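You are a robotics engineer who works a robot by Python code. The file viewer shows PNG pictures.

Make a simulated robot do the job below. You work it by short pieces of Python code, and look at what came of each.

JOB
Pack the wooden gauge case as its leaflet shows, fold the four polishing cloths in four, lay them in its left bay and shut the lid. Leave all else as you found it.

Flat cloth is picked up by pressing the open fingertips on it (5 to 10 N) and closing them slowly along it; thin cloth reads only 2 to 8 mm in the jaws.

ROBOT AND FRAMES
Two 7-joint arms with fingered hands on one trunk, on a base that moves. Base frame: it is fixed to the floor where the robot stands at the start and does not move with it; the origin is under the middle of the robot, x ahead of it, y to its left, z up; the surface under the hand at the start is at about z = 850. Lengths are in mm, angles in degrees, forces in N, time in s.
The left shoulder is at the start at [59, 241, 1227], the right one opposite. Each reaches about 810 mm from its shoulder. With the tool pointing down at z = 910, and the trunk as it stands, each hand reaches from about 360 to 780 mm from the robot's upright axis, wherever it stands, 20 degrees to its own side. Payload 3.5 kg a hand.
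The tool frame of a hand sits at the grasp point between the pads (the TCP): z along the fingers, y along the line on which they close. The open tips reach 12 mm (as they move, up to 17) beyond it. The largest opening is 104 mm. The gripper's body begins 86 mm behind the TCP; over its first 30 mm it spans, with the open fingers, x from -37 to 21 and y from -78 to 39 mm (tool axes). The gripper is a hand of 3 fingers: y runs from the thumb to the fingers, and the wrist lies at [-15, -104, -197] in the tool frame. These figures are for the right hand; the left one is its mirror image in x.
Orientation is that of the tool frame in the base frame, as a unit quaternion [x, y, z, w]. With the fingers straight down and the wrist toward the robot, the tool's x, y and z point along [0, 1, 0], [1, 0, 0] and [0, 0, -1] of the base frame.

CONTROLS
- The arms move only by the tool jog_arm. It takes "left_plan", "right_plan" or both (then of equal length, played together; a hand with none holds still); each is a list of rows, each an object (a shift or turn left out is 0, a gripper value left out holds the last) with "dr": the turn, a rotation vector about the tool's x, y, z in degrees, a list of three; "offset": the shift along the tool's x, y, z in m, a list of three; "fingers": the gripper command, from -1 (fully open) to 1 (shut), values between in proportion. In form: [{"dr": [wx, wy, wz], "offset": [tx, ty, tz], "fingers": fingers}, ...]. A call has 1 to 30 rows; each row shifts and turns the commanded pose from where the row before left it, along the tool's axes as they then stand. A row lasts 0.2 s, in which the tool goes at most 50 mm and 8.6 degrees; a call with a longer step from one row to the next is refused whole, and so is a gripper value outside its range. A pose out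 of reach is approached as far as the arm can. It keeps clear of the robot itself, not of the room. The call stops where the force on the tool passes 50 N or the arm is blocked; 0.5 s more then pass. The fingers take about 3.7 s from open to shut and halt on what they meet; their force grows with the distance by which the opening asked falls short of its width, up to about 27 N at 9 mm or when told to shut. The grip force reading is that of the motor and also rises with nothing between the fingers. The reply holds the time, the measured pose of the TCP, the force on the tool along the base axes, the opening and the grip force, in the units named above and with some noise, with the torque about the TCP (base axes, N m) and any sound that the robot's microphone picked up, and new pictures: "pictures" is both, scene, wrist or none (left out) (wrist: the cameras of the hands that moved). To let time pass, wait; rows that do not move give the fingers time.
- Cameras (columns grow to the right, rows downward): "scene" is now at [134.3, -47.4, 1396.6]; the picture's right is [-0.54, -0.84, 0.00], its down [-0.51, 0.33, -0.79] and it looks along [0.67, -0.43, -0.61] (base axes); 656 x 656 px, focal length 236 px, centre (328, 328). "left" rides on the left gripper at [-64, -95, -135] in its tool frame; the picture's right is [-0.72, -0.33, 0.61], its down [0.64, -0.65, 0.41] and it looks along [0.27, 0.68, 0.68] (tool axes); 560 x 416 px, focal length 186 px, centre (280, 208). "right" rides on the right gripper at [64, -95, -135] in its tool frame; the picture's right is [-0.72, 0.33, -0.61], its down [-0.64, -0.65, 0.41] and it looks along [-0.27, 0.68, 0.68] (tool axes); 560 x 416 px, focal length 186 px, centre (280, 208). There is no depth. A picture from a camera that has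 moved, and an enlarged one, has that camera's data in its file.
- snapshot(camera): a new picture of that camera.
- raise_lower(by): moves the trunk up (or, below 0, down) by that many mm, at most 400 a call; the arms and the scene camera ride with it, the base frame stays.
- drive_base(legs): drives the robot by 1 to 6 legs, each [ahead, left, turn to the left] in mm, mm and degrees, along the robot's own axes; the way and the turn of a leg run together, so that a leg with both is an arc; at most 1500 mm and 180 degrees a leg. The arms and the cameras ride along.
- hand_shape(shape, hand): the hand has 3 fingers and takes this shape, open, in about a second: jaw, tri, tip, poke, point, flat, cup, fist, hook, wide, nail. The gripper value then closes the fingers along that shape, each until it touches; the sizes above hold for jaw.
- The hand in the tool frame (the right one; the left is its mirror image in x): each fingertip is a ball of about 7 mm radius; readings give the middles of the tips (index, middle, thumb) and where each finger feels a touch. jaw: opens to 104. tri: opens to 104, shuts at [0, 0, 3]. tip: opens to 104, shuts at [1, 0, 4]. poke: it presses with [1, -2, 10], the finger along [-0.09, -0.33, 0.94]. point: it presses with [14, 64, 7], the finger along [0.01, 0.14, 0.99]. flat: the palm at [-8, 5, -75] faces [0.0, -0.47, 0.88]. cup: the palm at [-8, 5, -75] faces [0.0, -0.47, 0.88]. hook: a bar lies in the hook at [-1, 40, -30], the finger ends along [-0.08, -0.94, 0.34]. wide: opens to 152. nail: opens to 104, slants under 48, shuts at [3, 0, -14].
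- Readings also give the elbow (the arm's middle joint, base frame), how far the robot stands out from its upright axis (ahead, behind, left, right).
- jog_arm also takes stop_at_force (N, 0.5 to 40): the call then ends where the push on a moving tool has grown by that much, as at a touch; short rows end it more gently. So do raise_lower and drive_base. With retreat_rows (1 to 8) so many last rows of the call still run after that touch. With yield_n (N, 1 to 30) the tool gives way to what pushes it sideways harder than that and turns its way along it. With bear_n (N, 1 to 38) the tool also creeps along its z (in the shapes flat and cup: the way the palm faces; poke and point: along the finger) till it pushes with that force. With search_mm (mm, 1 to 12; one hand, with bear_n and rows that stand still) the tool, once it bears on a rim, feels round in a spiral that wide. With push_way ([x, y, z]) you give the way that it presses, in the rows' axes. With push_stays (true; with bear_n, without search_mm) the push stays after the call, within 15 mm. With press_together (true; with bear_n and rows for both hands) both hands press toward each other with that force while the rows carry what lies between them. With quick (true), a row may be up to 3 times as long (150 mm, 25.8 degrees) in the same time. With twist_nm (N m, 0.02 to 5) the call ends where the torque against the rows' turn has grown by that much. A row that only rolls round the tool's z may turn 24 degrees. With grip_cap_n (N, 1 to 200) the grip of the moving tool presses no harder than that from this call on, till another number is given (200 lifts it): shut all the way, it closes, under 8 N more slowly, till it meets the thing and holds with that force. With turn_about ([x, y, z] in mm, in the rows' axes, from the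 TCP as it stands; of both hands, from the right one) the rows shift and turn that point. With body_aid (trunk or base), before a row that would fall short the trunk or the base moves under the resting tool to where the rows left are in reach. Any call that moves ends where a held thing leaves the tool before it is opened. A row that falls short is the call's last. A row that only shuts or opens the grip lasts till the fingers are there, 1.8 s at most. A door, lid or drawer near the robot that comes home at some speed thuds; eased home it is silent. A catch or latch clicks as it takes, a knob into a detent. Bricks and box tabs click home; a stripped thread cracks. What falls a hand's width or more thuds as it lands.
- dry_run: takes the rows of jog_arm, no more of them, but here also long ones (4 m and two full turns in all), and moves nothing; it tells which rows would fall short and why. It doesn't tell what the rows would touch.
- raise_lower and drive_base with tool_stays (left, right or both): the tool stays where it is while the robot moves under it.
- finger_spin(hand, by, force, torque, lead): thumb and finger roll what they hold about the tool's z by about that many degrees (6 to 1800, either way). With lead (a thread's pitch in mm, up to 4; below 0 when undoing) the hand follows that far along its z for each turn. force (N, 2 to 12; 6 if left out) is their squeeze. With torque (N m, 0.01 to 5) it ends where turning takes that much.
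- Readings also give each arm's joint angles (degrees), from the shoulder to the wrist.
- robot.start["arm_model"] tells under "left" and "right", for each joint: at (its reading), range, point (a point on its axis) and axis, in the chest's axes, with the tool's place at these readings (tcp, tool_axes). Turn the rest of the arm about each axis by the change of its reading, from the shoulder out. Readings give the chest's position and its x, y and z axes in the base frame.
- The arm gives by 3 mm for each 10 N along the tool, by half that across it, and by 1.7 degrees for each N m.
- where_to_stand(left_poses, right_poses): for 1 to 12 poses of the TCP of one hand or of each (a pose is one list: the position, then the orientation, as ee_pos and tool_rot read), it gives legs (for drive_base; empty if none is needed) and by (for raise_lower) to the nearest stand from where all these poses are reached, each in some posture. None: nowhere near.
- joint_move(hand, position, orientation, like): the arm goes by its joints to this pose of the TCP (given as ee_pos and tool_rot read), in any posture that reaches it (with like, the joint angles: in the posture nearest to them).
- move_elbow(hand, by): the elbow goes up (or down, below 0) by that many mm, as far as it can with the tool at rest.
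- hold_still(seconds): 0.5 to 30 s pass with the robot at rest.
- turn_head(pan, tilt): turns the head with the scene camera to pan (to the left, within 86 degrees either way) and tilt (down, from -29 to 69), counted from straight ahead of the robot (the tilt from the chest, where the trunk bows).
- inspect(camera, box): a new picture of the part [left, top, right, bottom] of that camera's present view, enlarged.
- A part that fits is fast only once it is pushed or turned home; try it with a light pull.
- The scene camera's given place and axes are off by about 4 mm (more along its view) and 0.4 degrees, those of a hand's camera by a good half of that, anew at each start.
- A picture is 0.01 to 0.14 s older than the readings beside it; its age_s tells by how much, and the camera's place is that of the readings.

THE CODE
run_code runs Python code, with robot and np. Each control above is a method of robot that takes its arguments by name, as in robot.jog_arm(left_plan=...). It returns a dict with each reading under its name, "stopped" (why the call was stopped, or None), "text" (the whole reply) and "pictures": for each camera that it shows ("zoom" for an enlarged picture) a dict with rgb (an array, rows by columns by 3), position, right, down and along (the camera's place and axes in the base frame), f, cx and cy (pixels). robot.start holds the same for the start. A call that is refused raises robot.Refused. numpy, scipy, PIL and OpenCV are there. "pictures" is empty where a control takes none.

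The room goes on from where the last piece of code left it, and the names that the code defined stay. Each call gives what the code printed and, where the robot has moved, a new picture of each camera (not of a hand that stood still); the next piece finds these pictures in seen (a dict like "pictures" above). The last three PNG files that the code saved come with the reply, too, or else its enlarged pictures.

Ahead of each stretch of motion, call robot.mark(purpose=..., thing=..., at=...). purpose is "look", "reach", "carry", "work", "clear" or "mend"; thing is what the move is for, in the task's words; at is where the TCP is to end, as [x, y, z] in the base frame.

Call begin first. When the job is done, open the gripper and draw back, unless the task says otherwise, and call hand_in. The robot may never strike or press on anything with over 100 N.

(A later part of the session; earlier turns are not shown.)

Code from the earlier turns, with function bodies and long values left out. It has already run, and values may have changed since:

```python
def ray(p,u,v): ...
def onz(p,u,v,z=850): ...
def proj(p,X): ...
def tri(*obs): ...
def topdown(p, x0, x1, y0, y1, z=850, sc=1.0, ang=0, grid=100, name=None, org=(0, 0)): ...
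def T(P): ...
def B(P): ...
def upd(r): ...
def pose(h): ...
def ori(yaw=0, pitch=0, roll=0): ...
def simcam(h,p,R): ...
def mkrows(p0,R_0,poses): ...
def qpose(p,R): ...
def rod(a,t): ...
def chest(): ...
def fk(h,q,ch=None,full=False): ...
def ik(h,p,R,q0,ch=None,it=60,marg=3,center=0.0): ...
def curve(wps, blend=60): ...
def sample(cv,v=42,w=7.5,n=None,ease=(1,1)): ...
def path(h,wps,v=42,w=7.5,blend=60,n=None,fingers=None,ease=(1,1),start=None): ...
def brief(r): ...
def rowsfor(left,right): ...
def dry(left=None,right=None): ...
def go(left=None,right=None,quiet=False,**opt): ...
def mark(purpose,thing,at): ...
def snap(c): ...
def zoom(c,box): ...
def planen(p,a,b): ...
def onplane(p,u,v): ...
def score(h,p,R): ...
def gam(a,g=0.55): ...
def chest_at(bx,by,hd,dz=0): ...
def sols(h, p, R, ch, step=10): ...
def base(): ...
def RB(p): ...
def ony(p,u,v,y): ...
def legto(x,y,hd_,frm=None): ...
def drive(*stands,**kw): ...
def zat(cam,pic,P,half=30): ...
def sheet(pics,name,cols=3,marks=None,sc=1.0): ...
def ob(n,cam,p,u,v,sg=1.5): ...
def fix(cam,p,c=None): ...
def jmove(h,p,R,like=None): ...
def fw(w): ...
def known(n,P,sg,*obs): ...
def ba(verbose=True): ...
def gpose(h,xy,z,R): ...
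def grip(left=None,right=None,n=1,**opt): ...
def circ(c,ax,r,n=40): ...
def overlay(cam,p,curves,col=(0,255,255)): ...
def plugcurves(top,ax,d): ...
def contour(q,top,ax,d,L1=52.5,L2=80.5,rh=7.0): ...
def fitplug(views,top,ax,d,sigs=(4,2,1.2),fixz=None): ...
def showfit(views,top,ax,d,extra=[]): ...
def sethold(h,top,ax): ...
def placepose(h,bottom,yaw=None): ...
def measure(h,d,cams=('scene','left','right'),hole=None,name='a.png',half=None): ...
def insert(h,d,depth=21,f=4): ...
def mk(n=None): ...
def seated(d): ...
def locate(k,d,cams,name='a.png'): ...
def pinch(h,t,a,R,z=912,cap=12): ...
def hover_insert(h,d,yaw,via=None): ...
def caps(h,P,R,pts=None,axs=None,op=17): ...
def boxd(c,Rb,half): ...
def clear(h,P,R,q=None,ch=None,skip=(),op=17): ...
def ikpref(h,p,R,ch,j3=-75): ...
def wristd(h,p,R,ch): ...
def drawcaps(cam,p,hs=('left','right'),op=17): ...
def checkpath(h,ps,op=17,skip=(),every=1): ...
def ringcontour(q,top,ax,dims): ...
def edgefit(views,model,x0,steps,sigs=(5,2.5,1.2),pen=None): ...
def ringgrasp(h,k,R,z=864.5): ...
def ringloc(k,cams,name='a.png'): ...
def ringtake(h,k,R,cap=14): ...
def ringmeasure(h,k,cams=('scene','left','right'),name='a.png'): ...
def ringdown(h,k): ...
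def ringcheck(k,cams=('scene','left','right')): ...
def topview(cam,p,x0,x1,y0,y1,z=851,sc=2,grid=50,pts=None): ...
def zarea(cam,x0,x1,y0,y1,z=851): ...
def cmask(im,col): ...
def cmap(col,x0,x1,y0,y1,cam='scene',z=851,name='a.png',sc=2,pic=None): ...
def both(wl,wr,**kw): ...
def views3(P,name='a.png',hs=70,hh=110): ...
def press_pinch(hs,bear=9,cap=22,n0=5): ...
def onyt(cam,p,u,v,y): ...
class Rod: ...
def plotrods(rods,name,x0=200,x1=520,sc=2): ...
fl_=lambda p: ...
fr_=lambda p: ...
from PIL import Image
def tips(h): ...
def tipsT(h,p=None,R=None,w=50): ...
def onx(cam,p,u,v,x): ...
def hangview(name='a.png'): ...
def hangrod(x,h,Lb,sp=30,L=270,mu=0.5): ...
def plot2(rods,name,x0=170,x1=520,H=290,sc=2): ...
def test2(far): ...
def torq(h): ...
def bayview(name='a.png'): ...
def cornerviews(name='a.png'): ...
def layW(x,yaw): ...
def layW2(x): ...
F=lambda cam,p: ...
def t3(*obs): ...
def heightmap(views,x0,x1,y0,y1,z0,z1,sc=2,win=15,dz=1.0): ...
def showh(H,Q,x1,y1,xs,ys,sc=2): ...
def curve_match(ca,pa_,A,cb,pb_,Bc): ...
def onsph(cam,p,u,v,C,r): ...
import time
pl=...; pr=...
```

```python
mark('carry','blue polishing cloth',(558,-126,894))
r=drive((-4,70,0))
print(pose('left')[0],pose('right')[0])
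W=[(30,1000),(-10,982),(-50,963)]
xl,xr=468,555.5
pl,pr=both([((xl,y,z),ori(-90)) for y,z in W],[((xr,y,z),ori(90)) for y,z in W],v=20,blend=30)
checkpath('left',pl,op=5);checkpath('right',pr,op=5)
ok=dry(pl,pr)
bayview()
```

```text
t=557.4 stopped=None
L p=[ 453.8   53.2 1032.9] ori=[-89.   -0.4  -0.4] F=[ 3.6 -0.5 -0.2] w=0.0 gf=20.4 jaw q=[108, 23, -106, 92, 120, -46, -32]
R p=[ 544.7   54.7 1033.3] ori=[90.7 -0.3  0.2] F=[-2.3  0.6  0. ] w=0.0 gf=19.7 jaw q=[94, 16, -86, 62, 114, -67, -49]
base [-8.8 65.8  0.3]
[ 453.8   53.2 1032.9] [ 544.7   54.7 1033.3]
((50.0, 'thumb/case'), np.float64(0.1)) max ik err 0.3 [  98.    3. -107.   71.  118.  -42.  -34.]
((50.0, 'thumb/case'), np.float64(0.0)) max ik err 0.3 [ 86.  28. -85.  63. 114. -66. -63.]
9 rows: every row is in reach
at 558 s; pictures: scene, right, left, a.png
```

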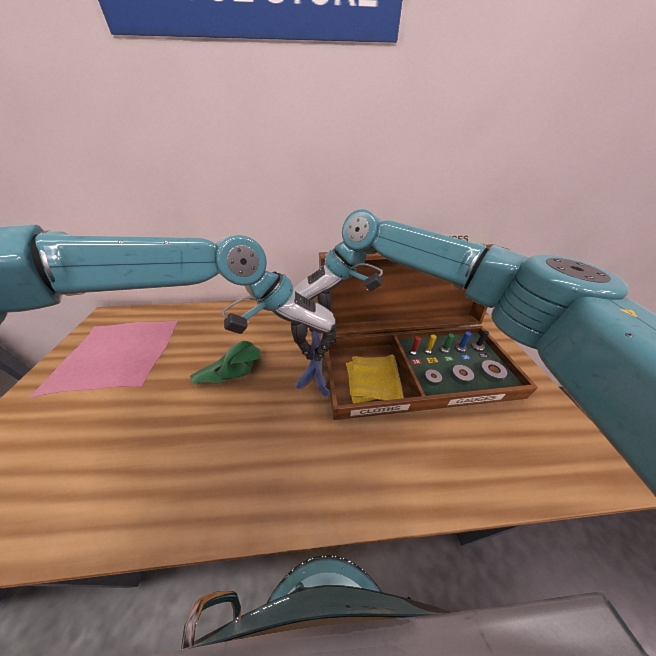

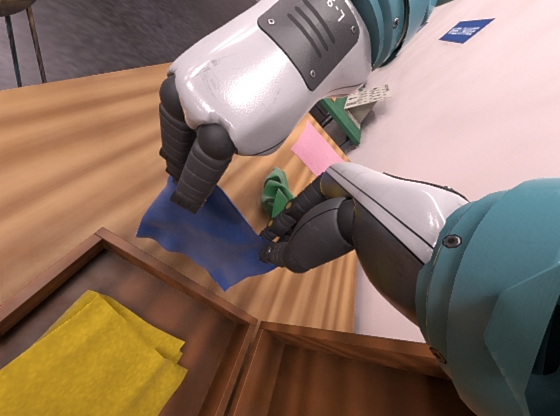

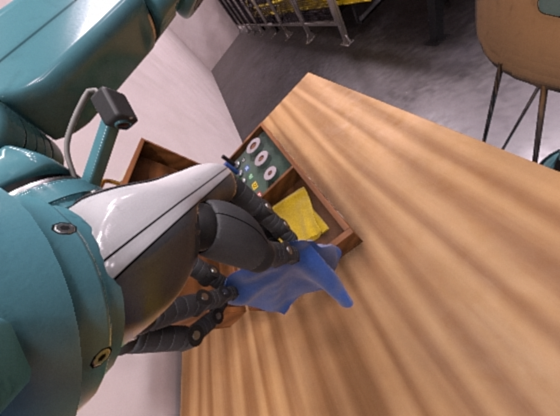

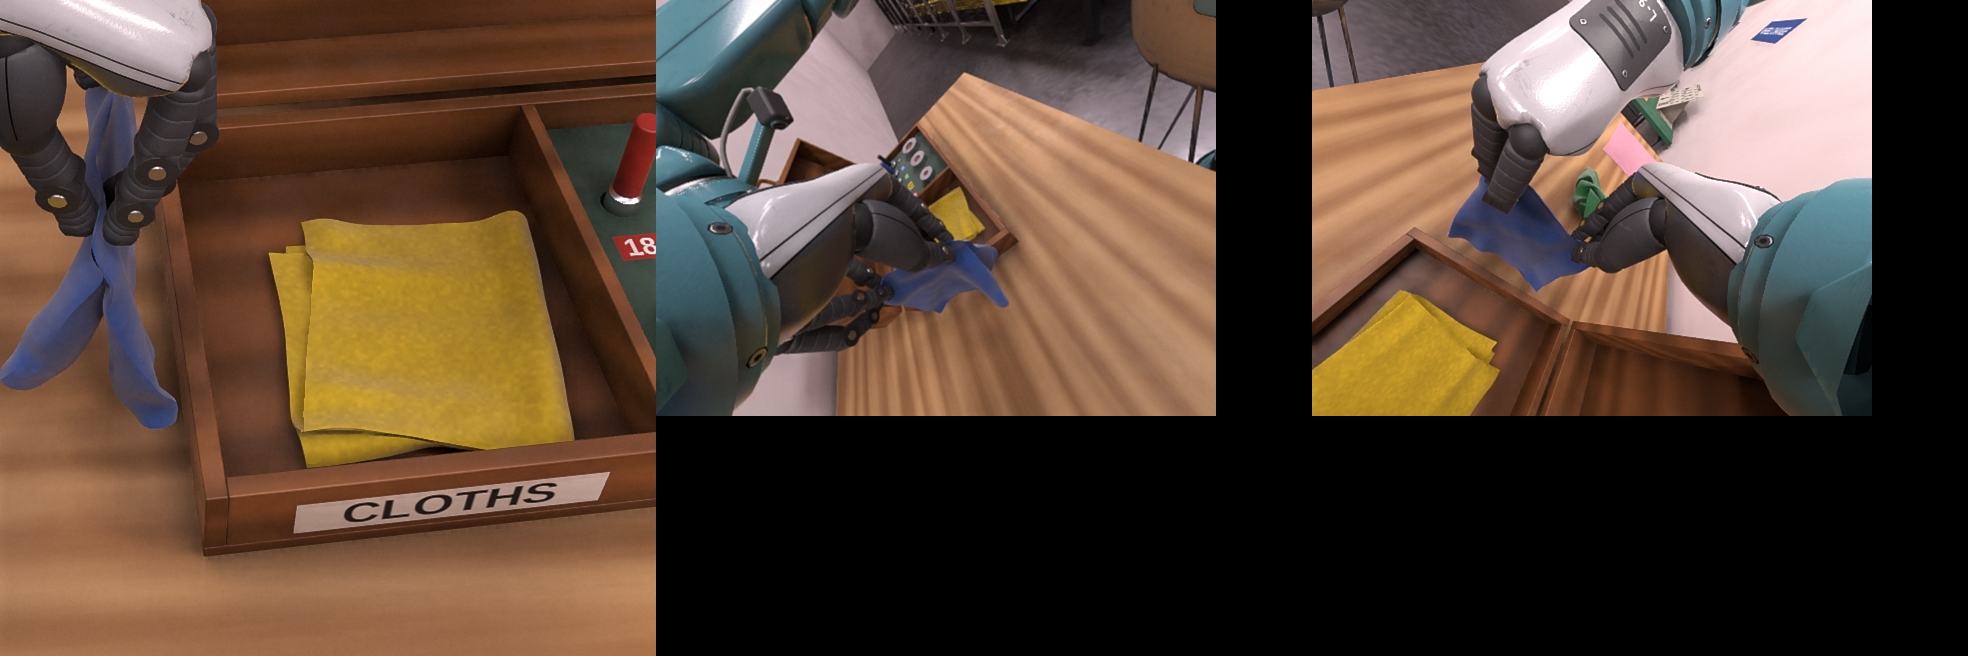

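```python
W=[(60,1008),(15,990),(-50,963)]
xl,xr=474,561.5
pl,pr=both([((xl,y,z),ori(-90)) for y,z in W],[((xr,y,z),ori(90)) for y,z in W],v=20,blend=15)
if dry(pl,pr): go(pl,pr)
bayview()
```

```text
10 rows: every row is in reach
t=562.1 stopped=None
L p=[472.3 -49.6 963.2] ori=[-89.9   0.2   0. ] F=[0.9 0.1 0.1] w=0.0 gf=19.9 jaw q=[97, 2, -105, 70, 117, -43, -35]
R p=[559.8 -49.5 963.5] ori=[90.1 -0.2  0.1] F=[ 0.1 -0.1  0.2] w=0.0 gf=20.1 jaw q=[86, 27, -84, 61, 114, -67, -64]
left joints allow a turn about the tool's z of: [40.0, -20.0]
right joints allow a turn about the tool's z of: [80.0, -30.0]
at 562 s; pictures: scene, right, left, a.png
```

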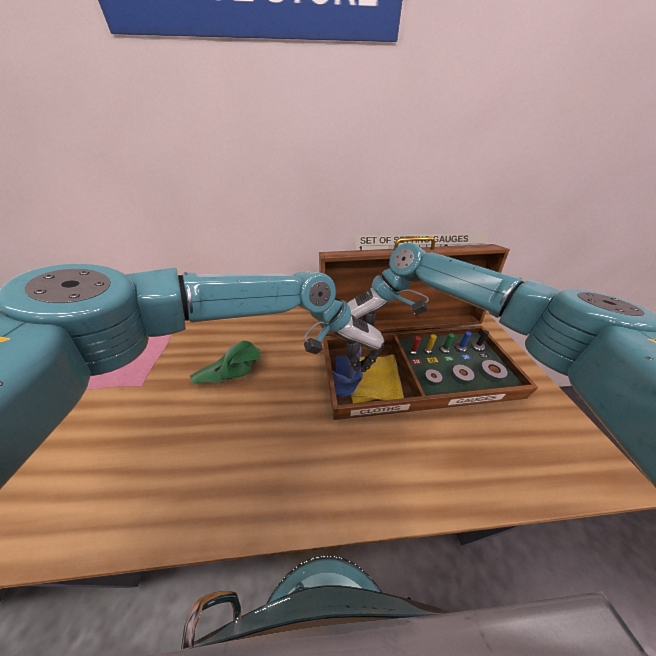

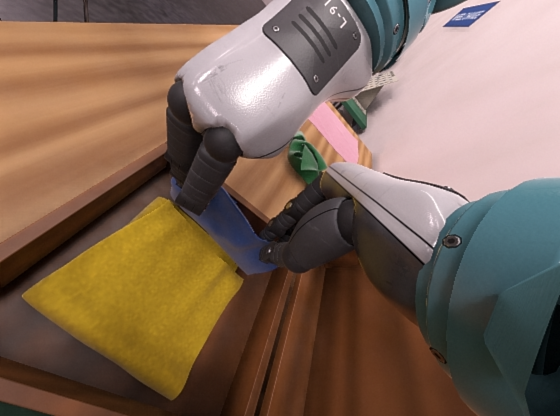

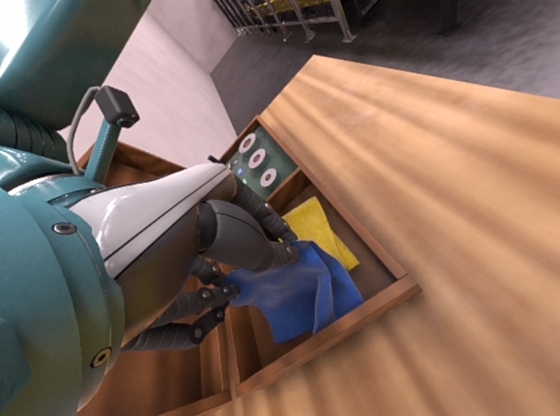

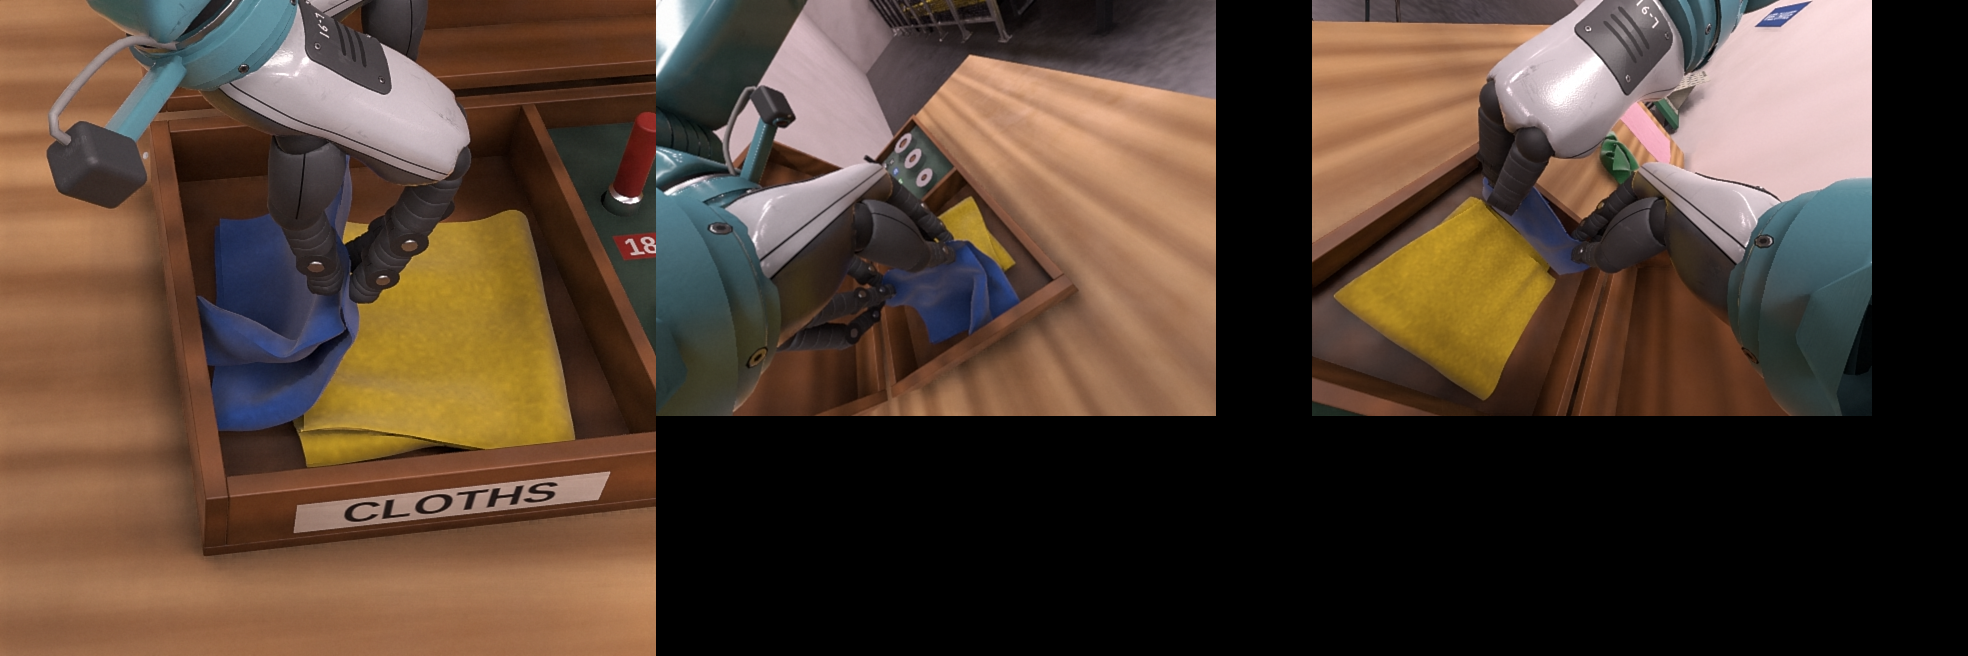

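```python
s=fix('scene',snap('scene'))
p1=zat('scene',s,(490,-15,900),32);p2=zoom('left',[225,225,395,351])
Image.fromarray(p2['rgb']).resize((1120,832)).save('b.png');Image.fromarray(p1['rgb']).save('a.png')
```

```text
at 562 s; pictures: b.png, a.png
```

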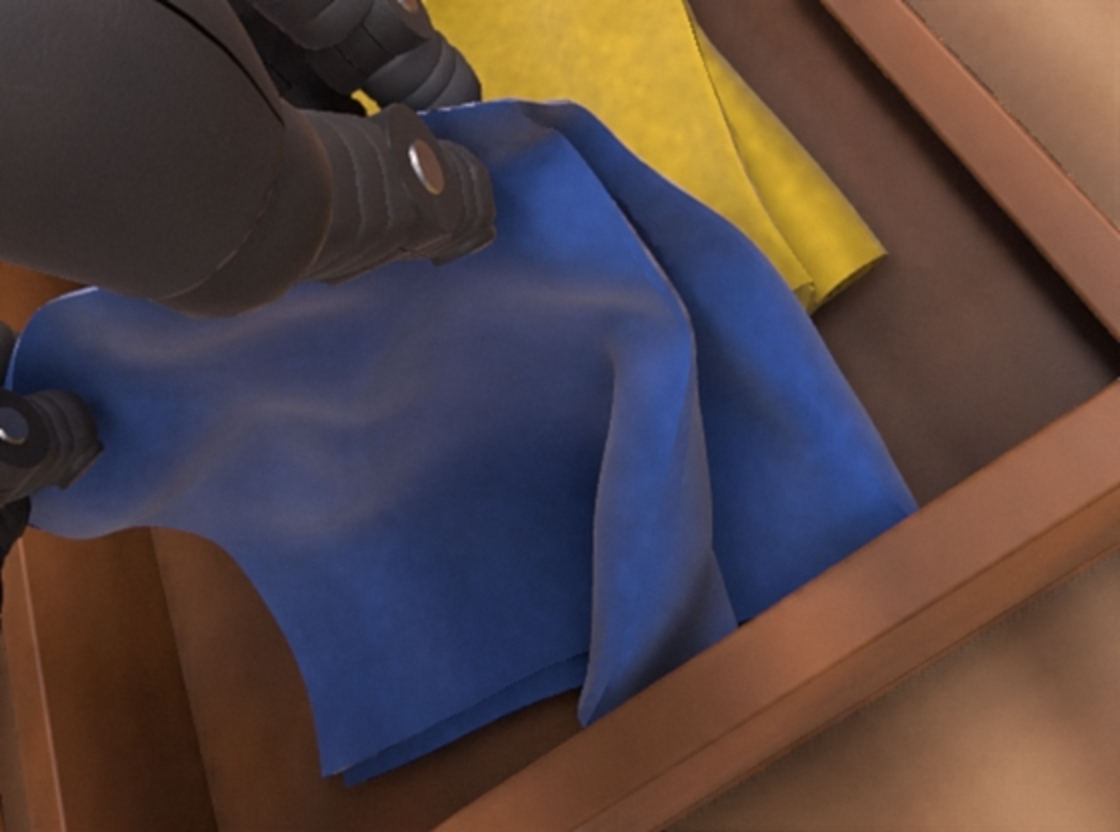

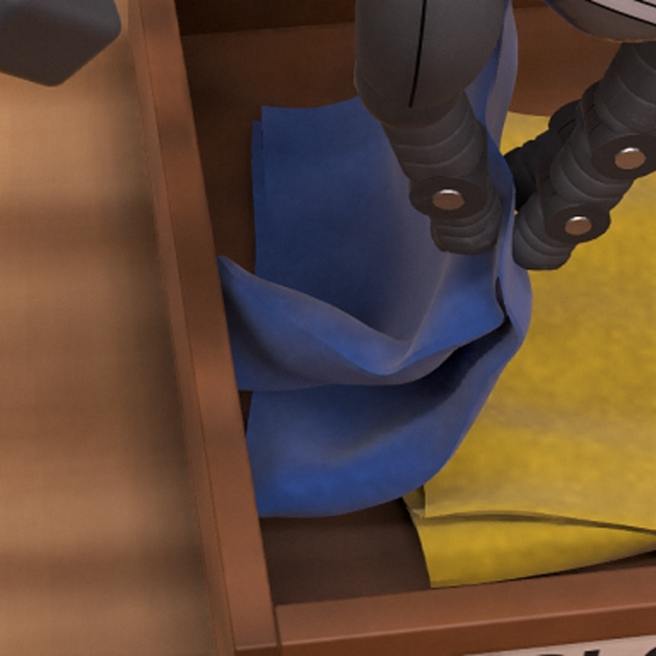

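```python
print('tip',t3(('scene',p1,222,257),('left',p2,292,362)))
print('kink',t3(('scene',p1,408,342),('left',p2,306,175)))
print('top');curve_match('scene',p1,[(250,277),(300,293),(345,315),(380,336)],'left',p2,[(292,362),(295,320),(297,260),(304,215),(307,180)])
print('base');curve_match('scene',p1,[(242,389),(300,387),(360,384),(420,378),(460,347),(500,325)],'left',p2,[(368,311),(357,275),(352,220),(346,165),(320,115),(280,66)])
print('lower');curve_match('scene',p1,[(262,517),(330,512),(400,495),(450,460),(490,390),(522,340)],'left',p2,[(459,255),(430,210),(405,160),(370,115),(325,85),(290,52)])
print('corner',t3(('scene',p1,263,106),('left',p2,162,388)),t3(('scene',p1,253,121),('left',p2,174,392)))
```

```text
tip (array([522.5,   9.1, 890.4]), [0.3, 0.3])
kink (array([485.1, -32.1, 901.4]), [0.4, 0.4])
top
(250, 277) [528.6   1.1 873.2] [0. 0.] [293. 342.]
(300, 293) [513.   -9.6 885.7] [0. 0.] [296. 287.]
(345, 315) [506.8 -20.3 883.8] [0. 0.] [299. 247.]
(380, 336) [500.  -28.3 883.4] [0. 0.] [304. 215.]
base
(242, 389) [501.7   4.3 863.4] [1.7 1.7] [368. 311.]
(300, 387) [498.6  -8.5 865.9] [0.1 0.1] [357. 272.]
(360, 384) [479.7 -19.7 892.7] [0.1 0.1] [350. 205.]
(420, 378) [468.5 -31.5 909.9] [0.1 0.1] [336. 145.]
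(460, 347) [463.1 -38.4 928.8] [0.1 0.1] [310. 103.]
(500, 325) [462.8 -46.8 936.3] [0. 0.] [287.  74.]
lower
(262, 517) [464.5   3.6 862.9] [1.3 1.3] [459. 255.]
(330, 512) [465.5 -12.1 860.5] [0. 0.] [433. 215.]
(400, 495) [460.6 -27.8 873.6] [0.1 0.1] [406. 161.]
(450, 460) [458.2 -38.2 890.9] [0.1 0.1] [375. 121.]
(490, 390) [459.2 -45.6 916.7] [0. 0.] [327.  87.]
(522, 340) [457.9 -50.8 937.1] [0.1 0.1] [291.  53.]
corner (array([595.1, -10.1, 864.6]), [0.5, 0.5]) (array([590.6,  -6.9, 863.7]), [0.5, 0.5])
at 562 s; pictures: none, as the robot has not moved
```

```python
mark('mend','blue polishing cloth',(560,-52,982))
pl,pr=both([((473,-52,984),ori(-90,-14))],[((560,-52,980),ori(90,14))],v=8,w=4)
checkpath('left',pl,op=5);checkpath('right',pr,op=5)
if dry(pl,pr): go(pl,pr)
time.sleep(1)
s=fix('scene',snap('scene'))
p1=zat('scene',s,(490,-25,905),36);lp=fix('left',snap('left'));p2=zat('left',lp,(510,-15,890),63)
sheet([p1,p2],'a.png',2)
```

```text
((53.0, 'thumb/case'), np.float64(0.1)) max ik err 0.1 [ 103.   -8. -108.   58.  118.  -57.  -31.]
((52.2, 'thumb/case'), np.float64(0.1)) max ik err 0.1 [ 81.  31. -76.  60. 124. -67. -73.]
5 rows: every row is in reach
t=563.4 stopped=None
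L p=[473.4 -52.1 983.9] ori=[-89.9 -14.3   0.2] F=[0.9 0.  0. ] w=0.0 gf=20.2 jaw q=[100, -8, -103, 58, 111, -60, -29]
R p=[560.2 -51.6 980.3] ori=[89.8 14.   0. ] F=[-0.5 -0.2  0. ] w=0.0 gf=20.0 jaw q=[80, 31, -76, 60, 123, -68, -73]
left joints allow a turn about the tool's z of: [20.0, -100.0]
right joints allow a turn about the tool's z of: [40.0, -30.0]
at 564 s; pictures: scene, right, left, a.png
```

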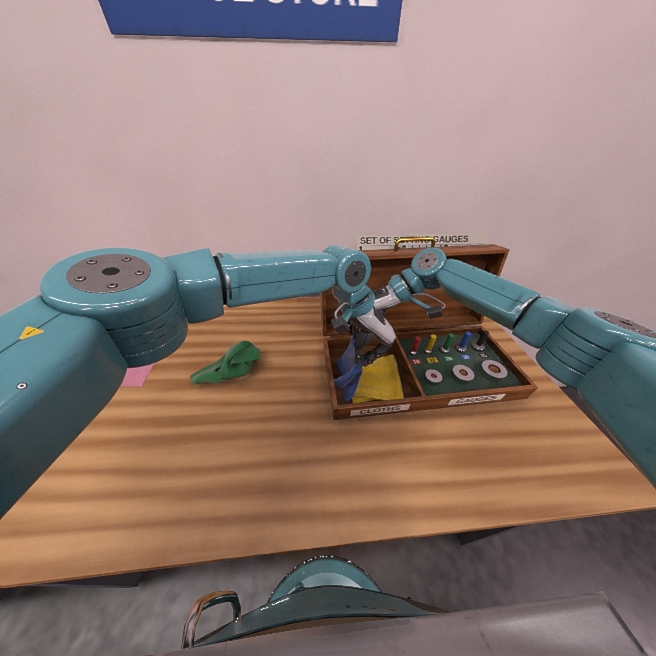

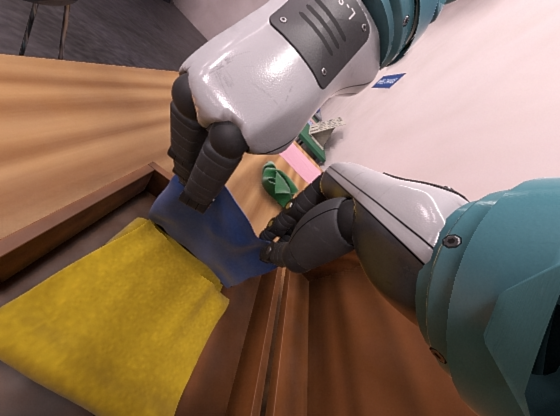

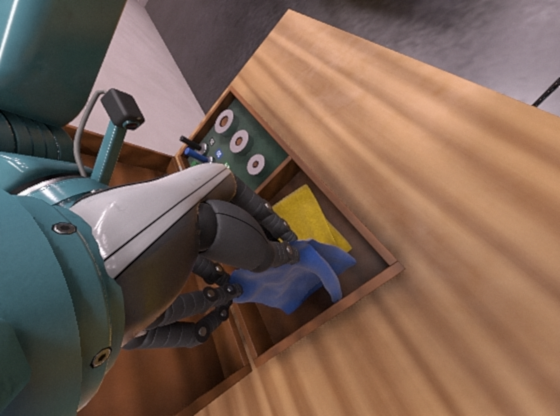

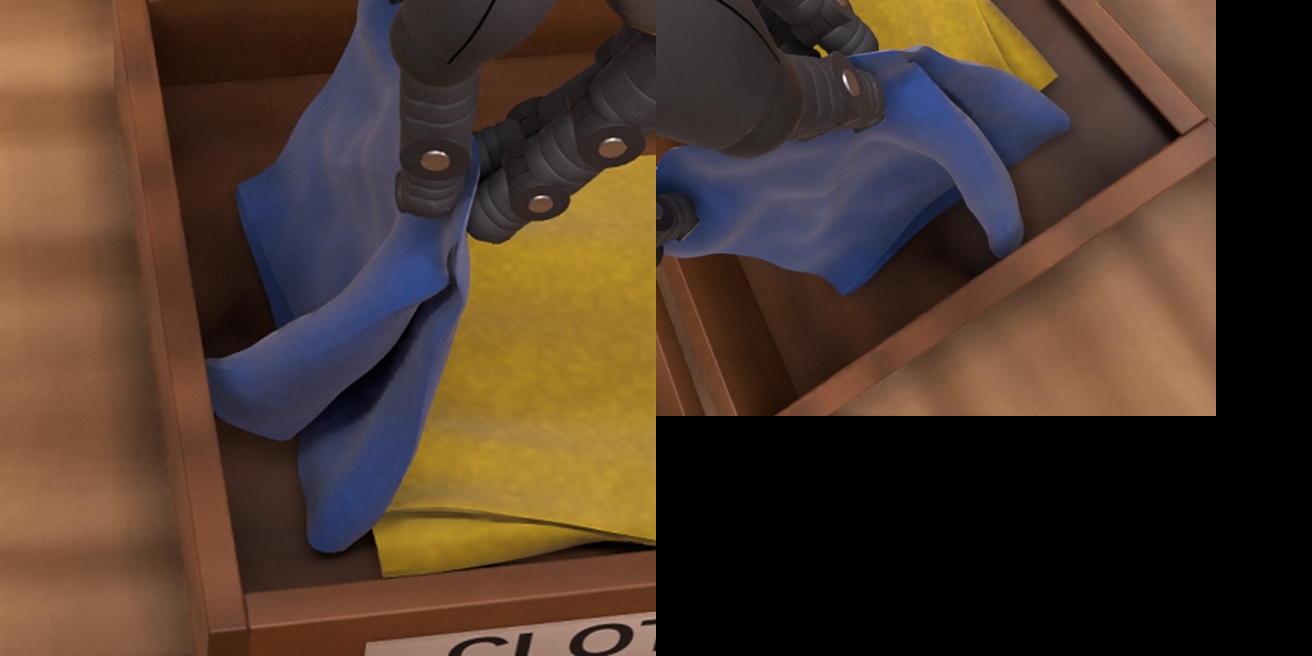

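```python
print('fin edge');curve_match('scene',p1,[(207,360),(213,390),(218,416),(250,432),(285,438)],'left',p2,[(335,245),(345,258),(358,252),(366,238),(362,205),(352,170)])
print('corner',t3(('scene',p1,239,187),('left',p2,187,295)))
print('lower tip');curve_match('scene',p1,[(310,540),(335,552),(360,540)],'left',p2,[(385,145),(410,132),(413,118),(400,105),(380,90)])
sheet([zat('scene',s,(490,-5,875),16),zat('left',lp,(490,-5,875),32)],'a.png',2)
```

```text
fin edge
(207, 360) [501.4   8.6 882.7] [0. 0.] [343. 256.]
(213, 390) [512.9   5.  851.6] [0. 0.] [337. 247.]
(218, 416) [494.    5.8 866. ] [0. 0.] [365. 232.]
(250, 432) [489.7  -2.8 863.4] [0.1 0.1] [362. 205.]
(285, 438) [485.5 -12.2 865.5] [0. 0.] [355. 179.]
corner (array([590.8, -11.7, 850.4]), [0.1, 0.1])
lower tip
(310, 540) [456.5 -15.6 859.6] [0. 0.] [410. 132.]
(335, 552) [452.5 -21.9 859.3] [0. 0.] [408. 113.]
(360, 540) [453.5 -28.7 862.7] [0. 0.] [393. 100.]
at 564 s; pictures: a.png
```

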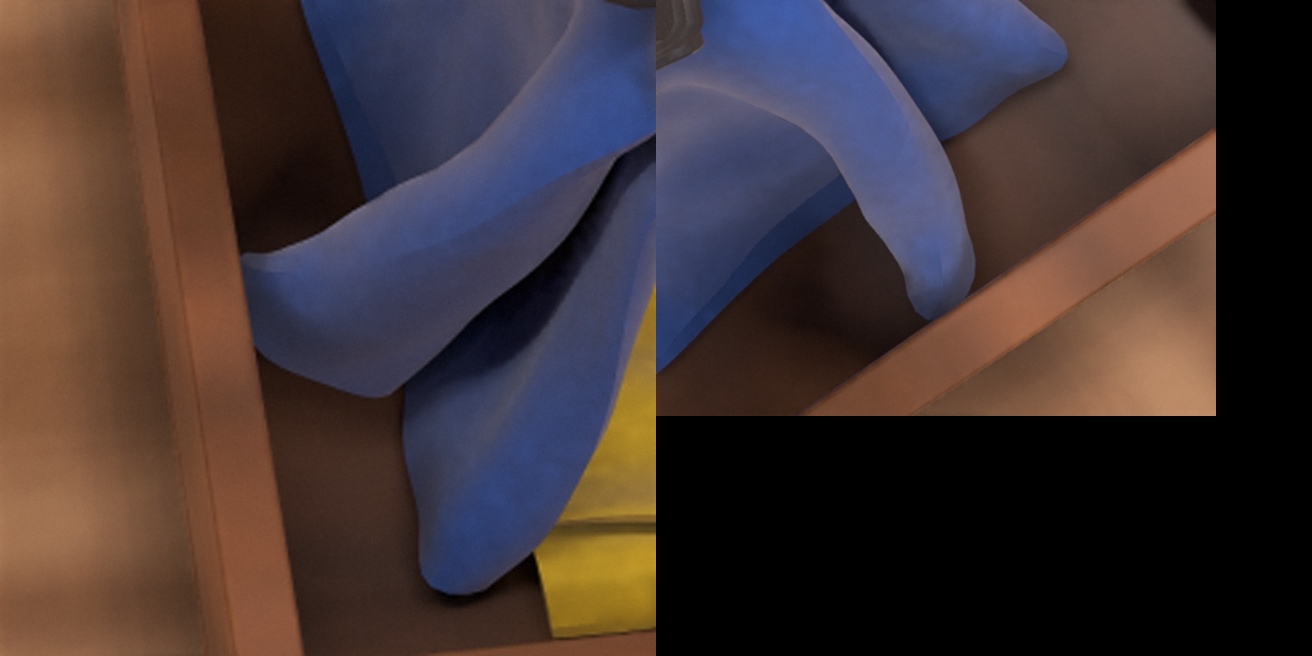

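```python
pl,pr=both([((474,-56,973),ori(-90,-10)),((501,-60,971),ori(-90,-10))],[((561,-56,975),ori(90,12)),((588,-60,974),ori(90,12))],v=6,w=4,blend=5)
checkpath('left',pl,op=5);checkpath('right',pr,op=5)
if dry(pl,pr): go(pl,pr)
time.sleep(1)
s=fix('scene',snap('scene'))
p1=zat('scene',s,(505,-25,900),36);lp=fix('left',snap('left'));p2=zat('left',lp,(525,-15,890),63)
sheet([p1,p2],'a.png',2)
```

```text
((57.0, 'index/case'), np.float64(0.1)) max ik err 0.3 [  95.  -10. -100.   47.  113.  -60.  -39.]
((28.8, 'wrist/lid'), np.float64(0.1)) max ik err 0.3 [ 83.  24. -76.  44. 123. -73. -80.]
8 rows: every row is in reach
t=565.6 stopped=None
L p=[501.  -60.  971.4] ori=[-90.   -9.9  -0.3] F=[-0.4 -0.3  0.7] w=0.0 gf=20.4 jaw q=[92, -10, -94, 46, 106, -63, -38]
R p=[587.8 -59.9 973.9] ori=[90.  12.3 -0.3] F=[-0.6  0.2  0.5] w=0.0 gf=20.3 jaw q=[82, 24, -75, 45, 123, -73, -79]
left joints allow a turn about the tool's z of: [10.0, -100.0]
right joints allow a turn about the tool's z of: [50.0, -10.0]
at 566 s; pictures: scene, right, left, a.png
```

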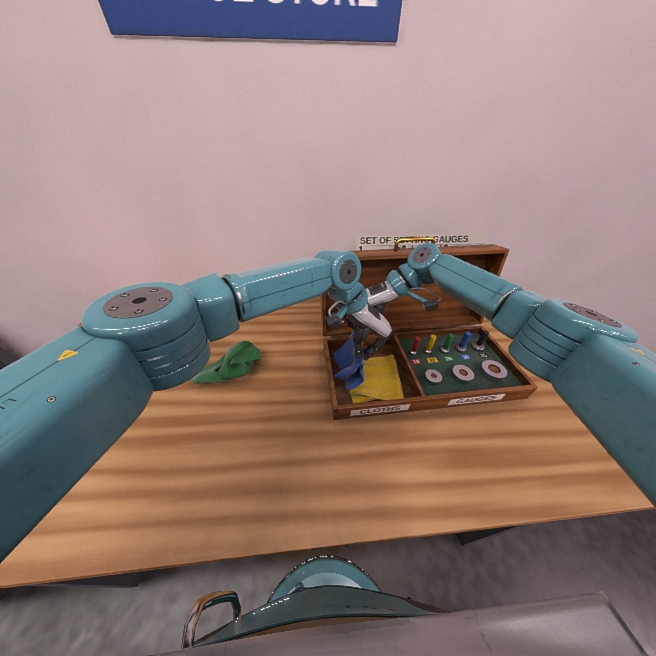

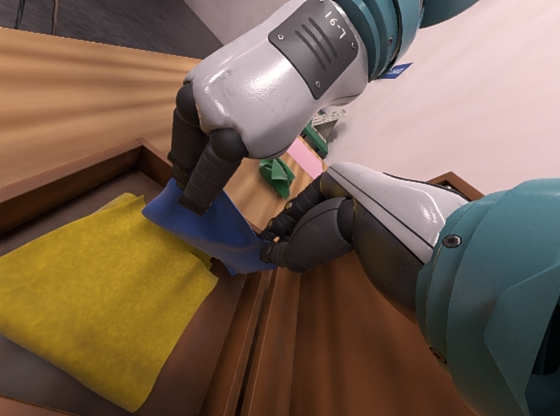

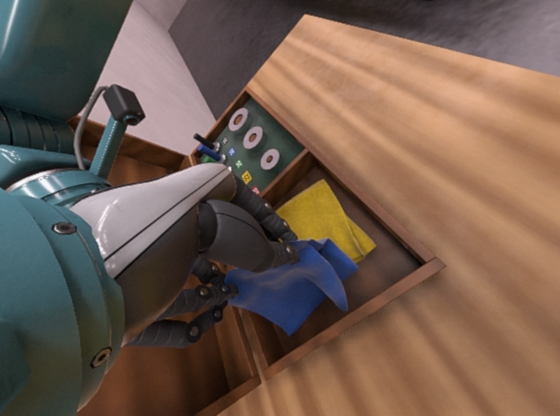

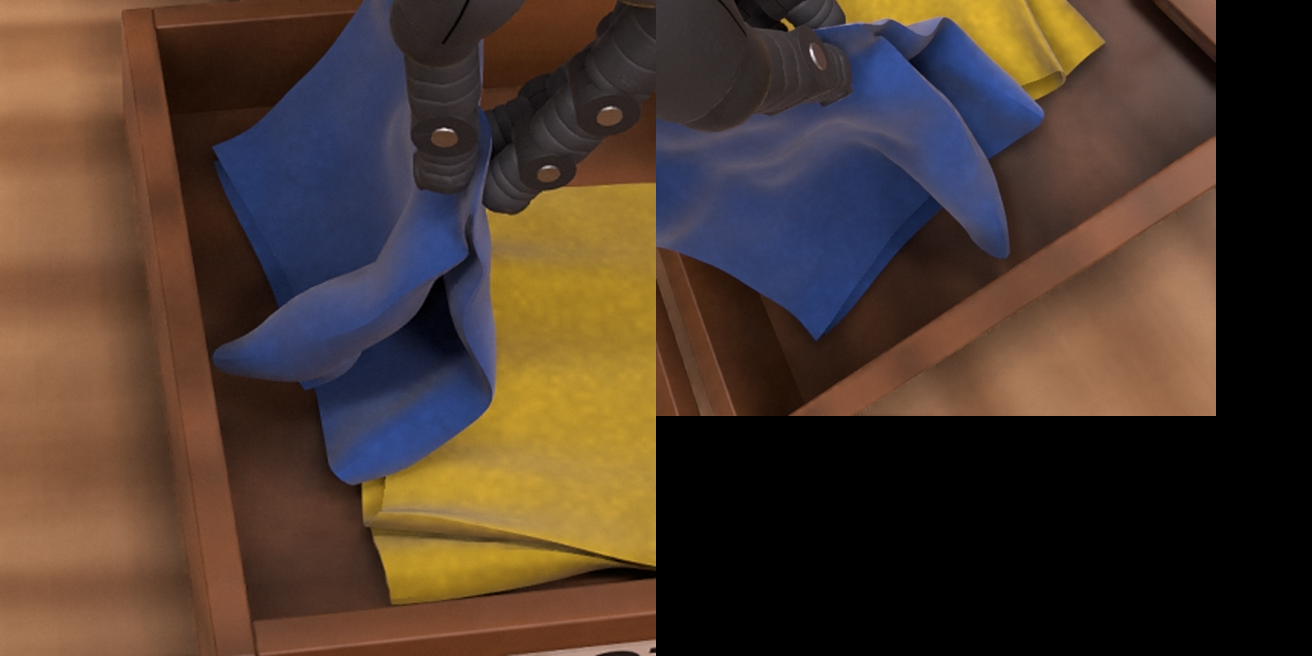

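```python
print('tip',t3(('scene',p1,212,357),('left',p2,348,257)))
print('fin bottom');curve_match('scene',p1,[(230,374),(265,380),(300,382),(335,375),(358,355)],'left',p2,[(348,257),(353,240),(348,205),(338,170),(320,135)])
print('fin top');curve_match('scene',p1,[(240,333),(280,305),(330,280),(375,262)],'left',p2,[(348,257),(325,245),(295,213),(265,180),(235,155)])
print('base',t3(('scene',p1,305,388),('left',p2,287,211)))
print('corner',t3(('scene',p1,213,147),('left',p2,161,340)))
print('lower tip',t3(('scene',p1,345,483),('left',p2,387,115)),'kink',t3(('scene',p1,494,400),('left',p2,288,18)))
```

```text
tip (array([519.1,   7. , 872.8]), [0.6, 0.6])
fin bottom
(230, 374) [514.9   2.7 870. ] [0. 0.] [353. 240.]
(265, 380) [508.3  -6.5 875.1] [0.1 0.1] [348. 207.]
(300, 382) [503.4 -15.8 879.8] [0. 0.] [339. 175.]
(335, 375) [500.  -24.9 886.7] [0. 0.] [326. 147.]
(358, 355) [496.  -28.4 900.5] [1.5 1.5] [320. 135.]
fin top
(240, 333) [521.7  -0.6 880. ] [0.1 0.1] [324. 244.]
(280, 305) [520.  -11.5 894. ] [0.1 0.1] [297. 215.]
(330, 280) [520.9 -25.6 902.8] [0. 0.] [262. 178.]
(375, 262) [525.4 -37.9 903.6] [1.3 1.3] [235. 155.]
base (array([554.2, -25.2, 805.9]), [2.3, 2.3])
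corner (array([612.3,  -2.6, 859.8]), [0.2, 0.2])
lower tip (array([479.2, -25.8, 864.7]), [0.3, 0.3]) kink (array([482.6, -66.5, 895.1]), [0.8, 0.8])
at 566 s; pictures: none, as the robot has not moved
```

```python
pl,pr=both([((501,-74,961),ori(-60,0))],[((587,-72,966),ori(90,12))],v=6,w=5,blend=5)
checkpath('left',pl,op=5);checkpath('right',pr,op=5)
if dry(pl,pr): go(pl,pr)
time.sleep(1)
s=fix('scene',snap('scene'))
p1=zat('scene',s,(505,-35,900),36);lp=fix('left',snap('left'));p2=zat('left',lp,(525,-25,890),70)
sheet([p1,p2],'a.png',2)
```

```text
((48.0, 'thumb/case'), np.float64(0.1)) max ik err 0.2 [  97.   -1. -106.   71.   85.  -39.   18.]
((28.8, 'wrist/lid'), np.float64(0.0)) max ik err 0.0 [ 82.  25. -75.  44. 123. -74. -81.]
9 rows: every row is in reach
t=567.7 stopped=None
L p=[501.4 -74.1 961.3] ori=[-60.2   0.1   0.1] F=[ 3.3 -0.6  0.2] w=0.0 gf=20.1 jaw q=[90, 0, -96, 71, 77, -46, 16]
R p=[587.1 -71.5 966. ] ori=[89.9 11.7  0.3] F=[-2.3  1.4  0.2] w=0.0 gf=20.3 jaw q=[82, 24, -75, 43, 123, -74, -81]
left joints allow a turn about the tool's z of: [40.0, -80.0]
right joints allow a turn about the tool's z of: [50.0, -10.0]
at 568 s; pictures: scene, right, left, a.png
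```

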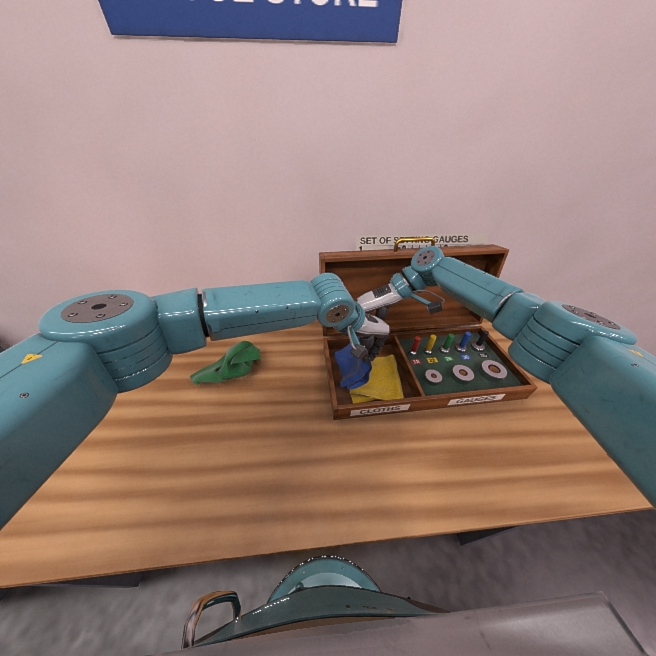

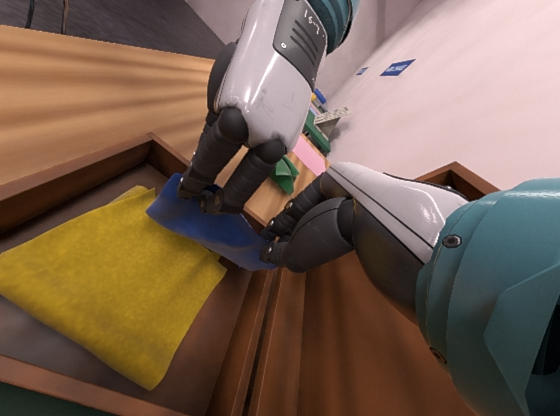

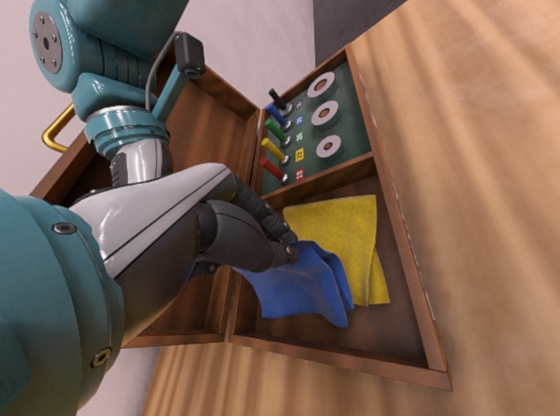

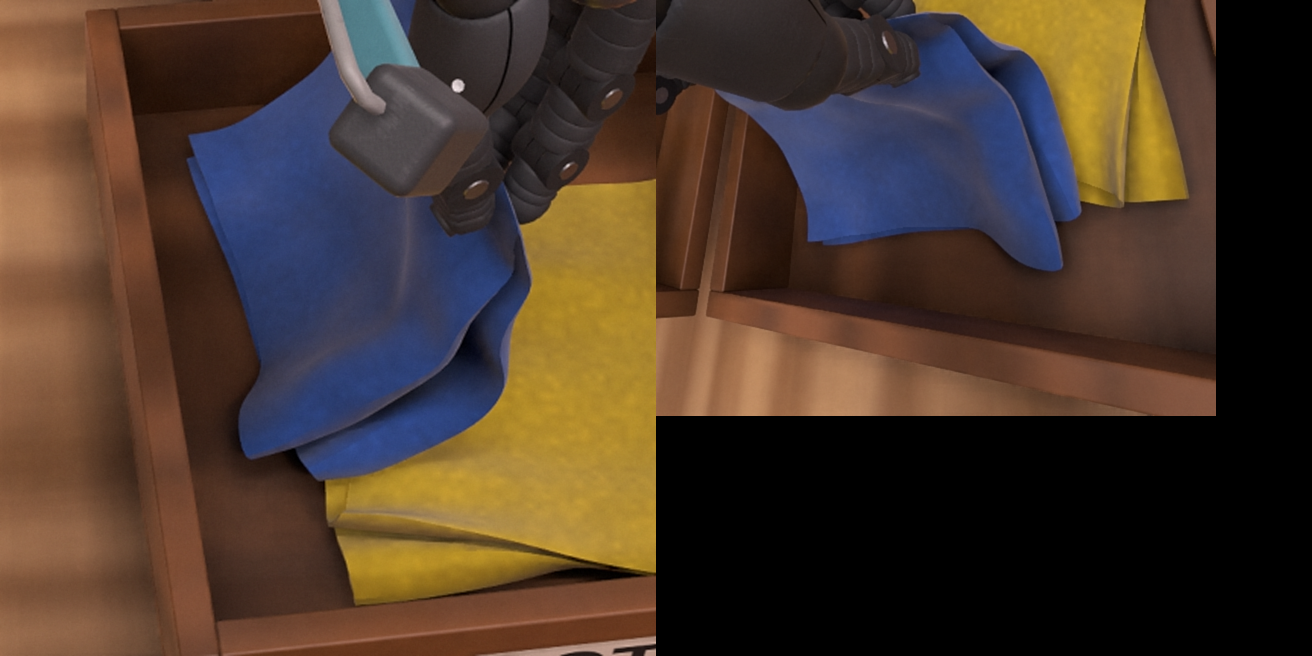

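```python
mark('carry','blue polishing cloth',(585,-131,893))
pl,pr=both([((501,-101,937),ori(-60,0)),((501,-122,911),ori(-62,0)),((501,-132,893),ori(-64,0))],[((585,-99,940),ori(90,12)),((585,-120,912),ori(90,11)),((585,-131,893),ori(90,10))],v=13,w=5,blend=15)
checkpath('left',pl,op=5,skip=[(a,'case') for a in('index','thumb','fingers','thumb2')]);checkpath('right',pr,op=5,skip=[(a,'case') for a in('index','thumb','fingers','thumb2')])
if dry(pl,pr): go(pl,pr,stop_at_force=8)
s=fix('scene',snap('scene'))
p1=zat('scene',s,(520,-80,885),45)
sheet([p1,snap('left'),snap('right')],'a.png',3)
```

```text
((28.0, 'thumb/table'), np.float64(0.1)) max ik err 0.3 [ 81. -15. -96.  46.  81. -41.  -1.]
((24.4, 'wrist/lid'), np.float64(0.2)) max ik err 0.3 [ 77.  21. -75.  24. 123. -79. -98.]
9 rows: every row is in reach
t=572.2 stopped=None
L p=[ 501.  -131.7  892.5] ori=[-64.1  -0.2   0. ] F=[ 1.4 -0.2  0.6] w=0.0 gf=20.2 jaw q=[80, -15, -94, 46, 79, -43, -2]
R p=[ 584.9 -131.   892.8] ori=[89.9 10.1  0.1] F=[-1.   0.7  0.4] w=0.0 gf=20.4 jaw q=[76, 20, -73, 23, 121, -79, -98]
left joints allow a turn about the tool's z of: [10.0, -50.0]
right joints allow a turn about the tool's z of: [50.0, 0.0]
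at 572 s; pictures: scene, right, left, a.png
```

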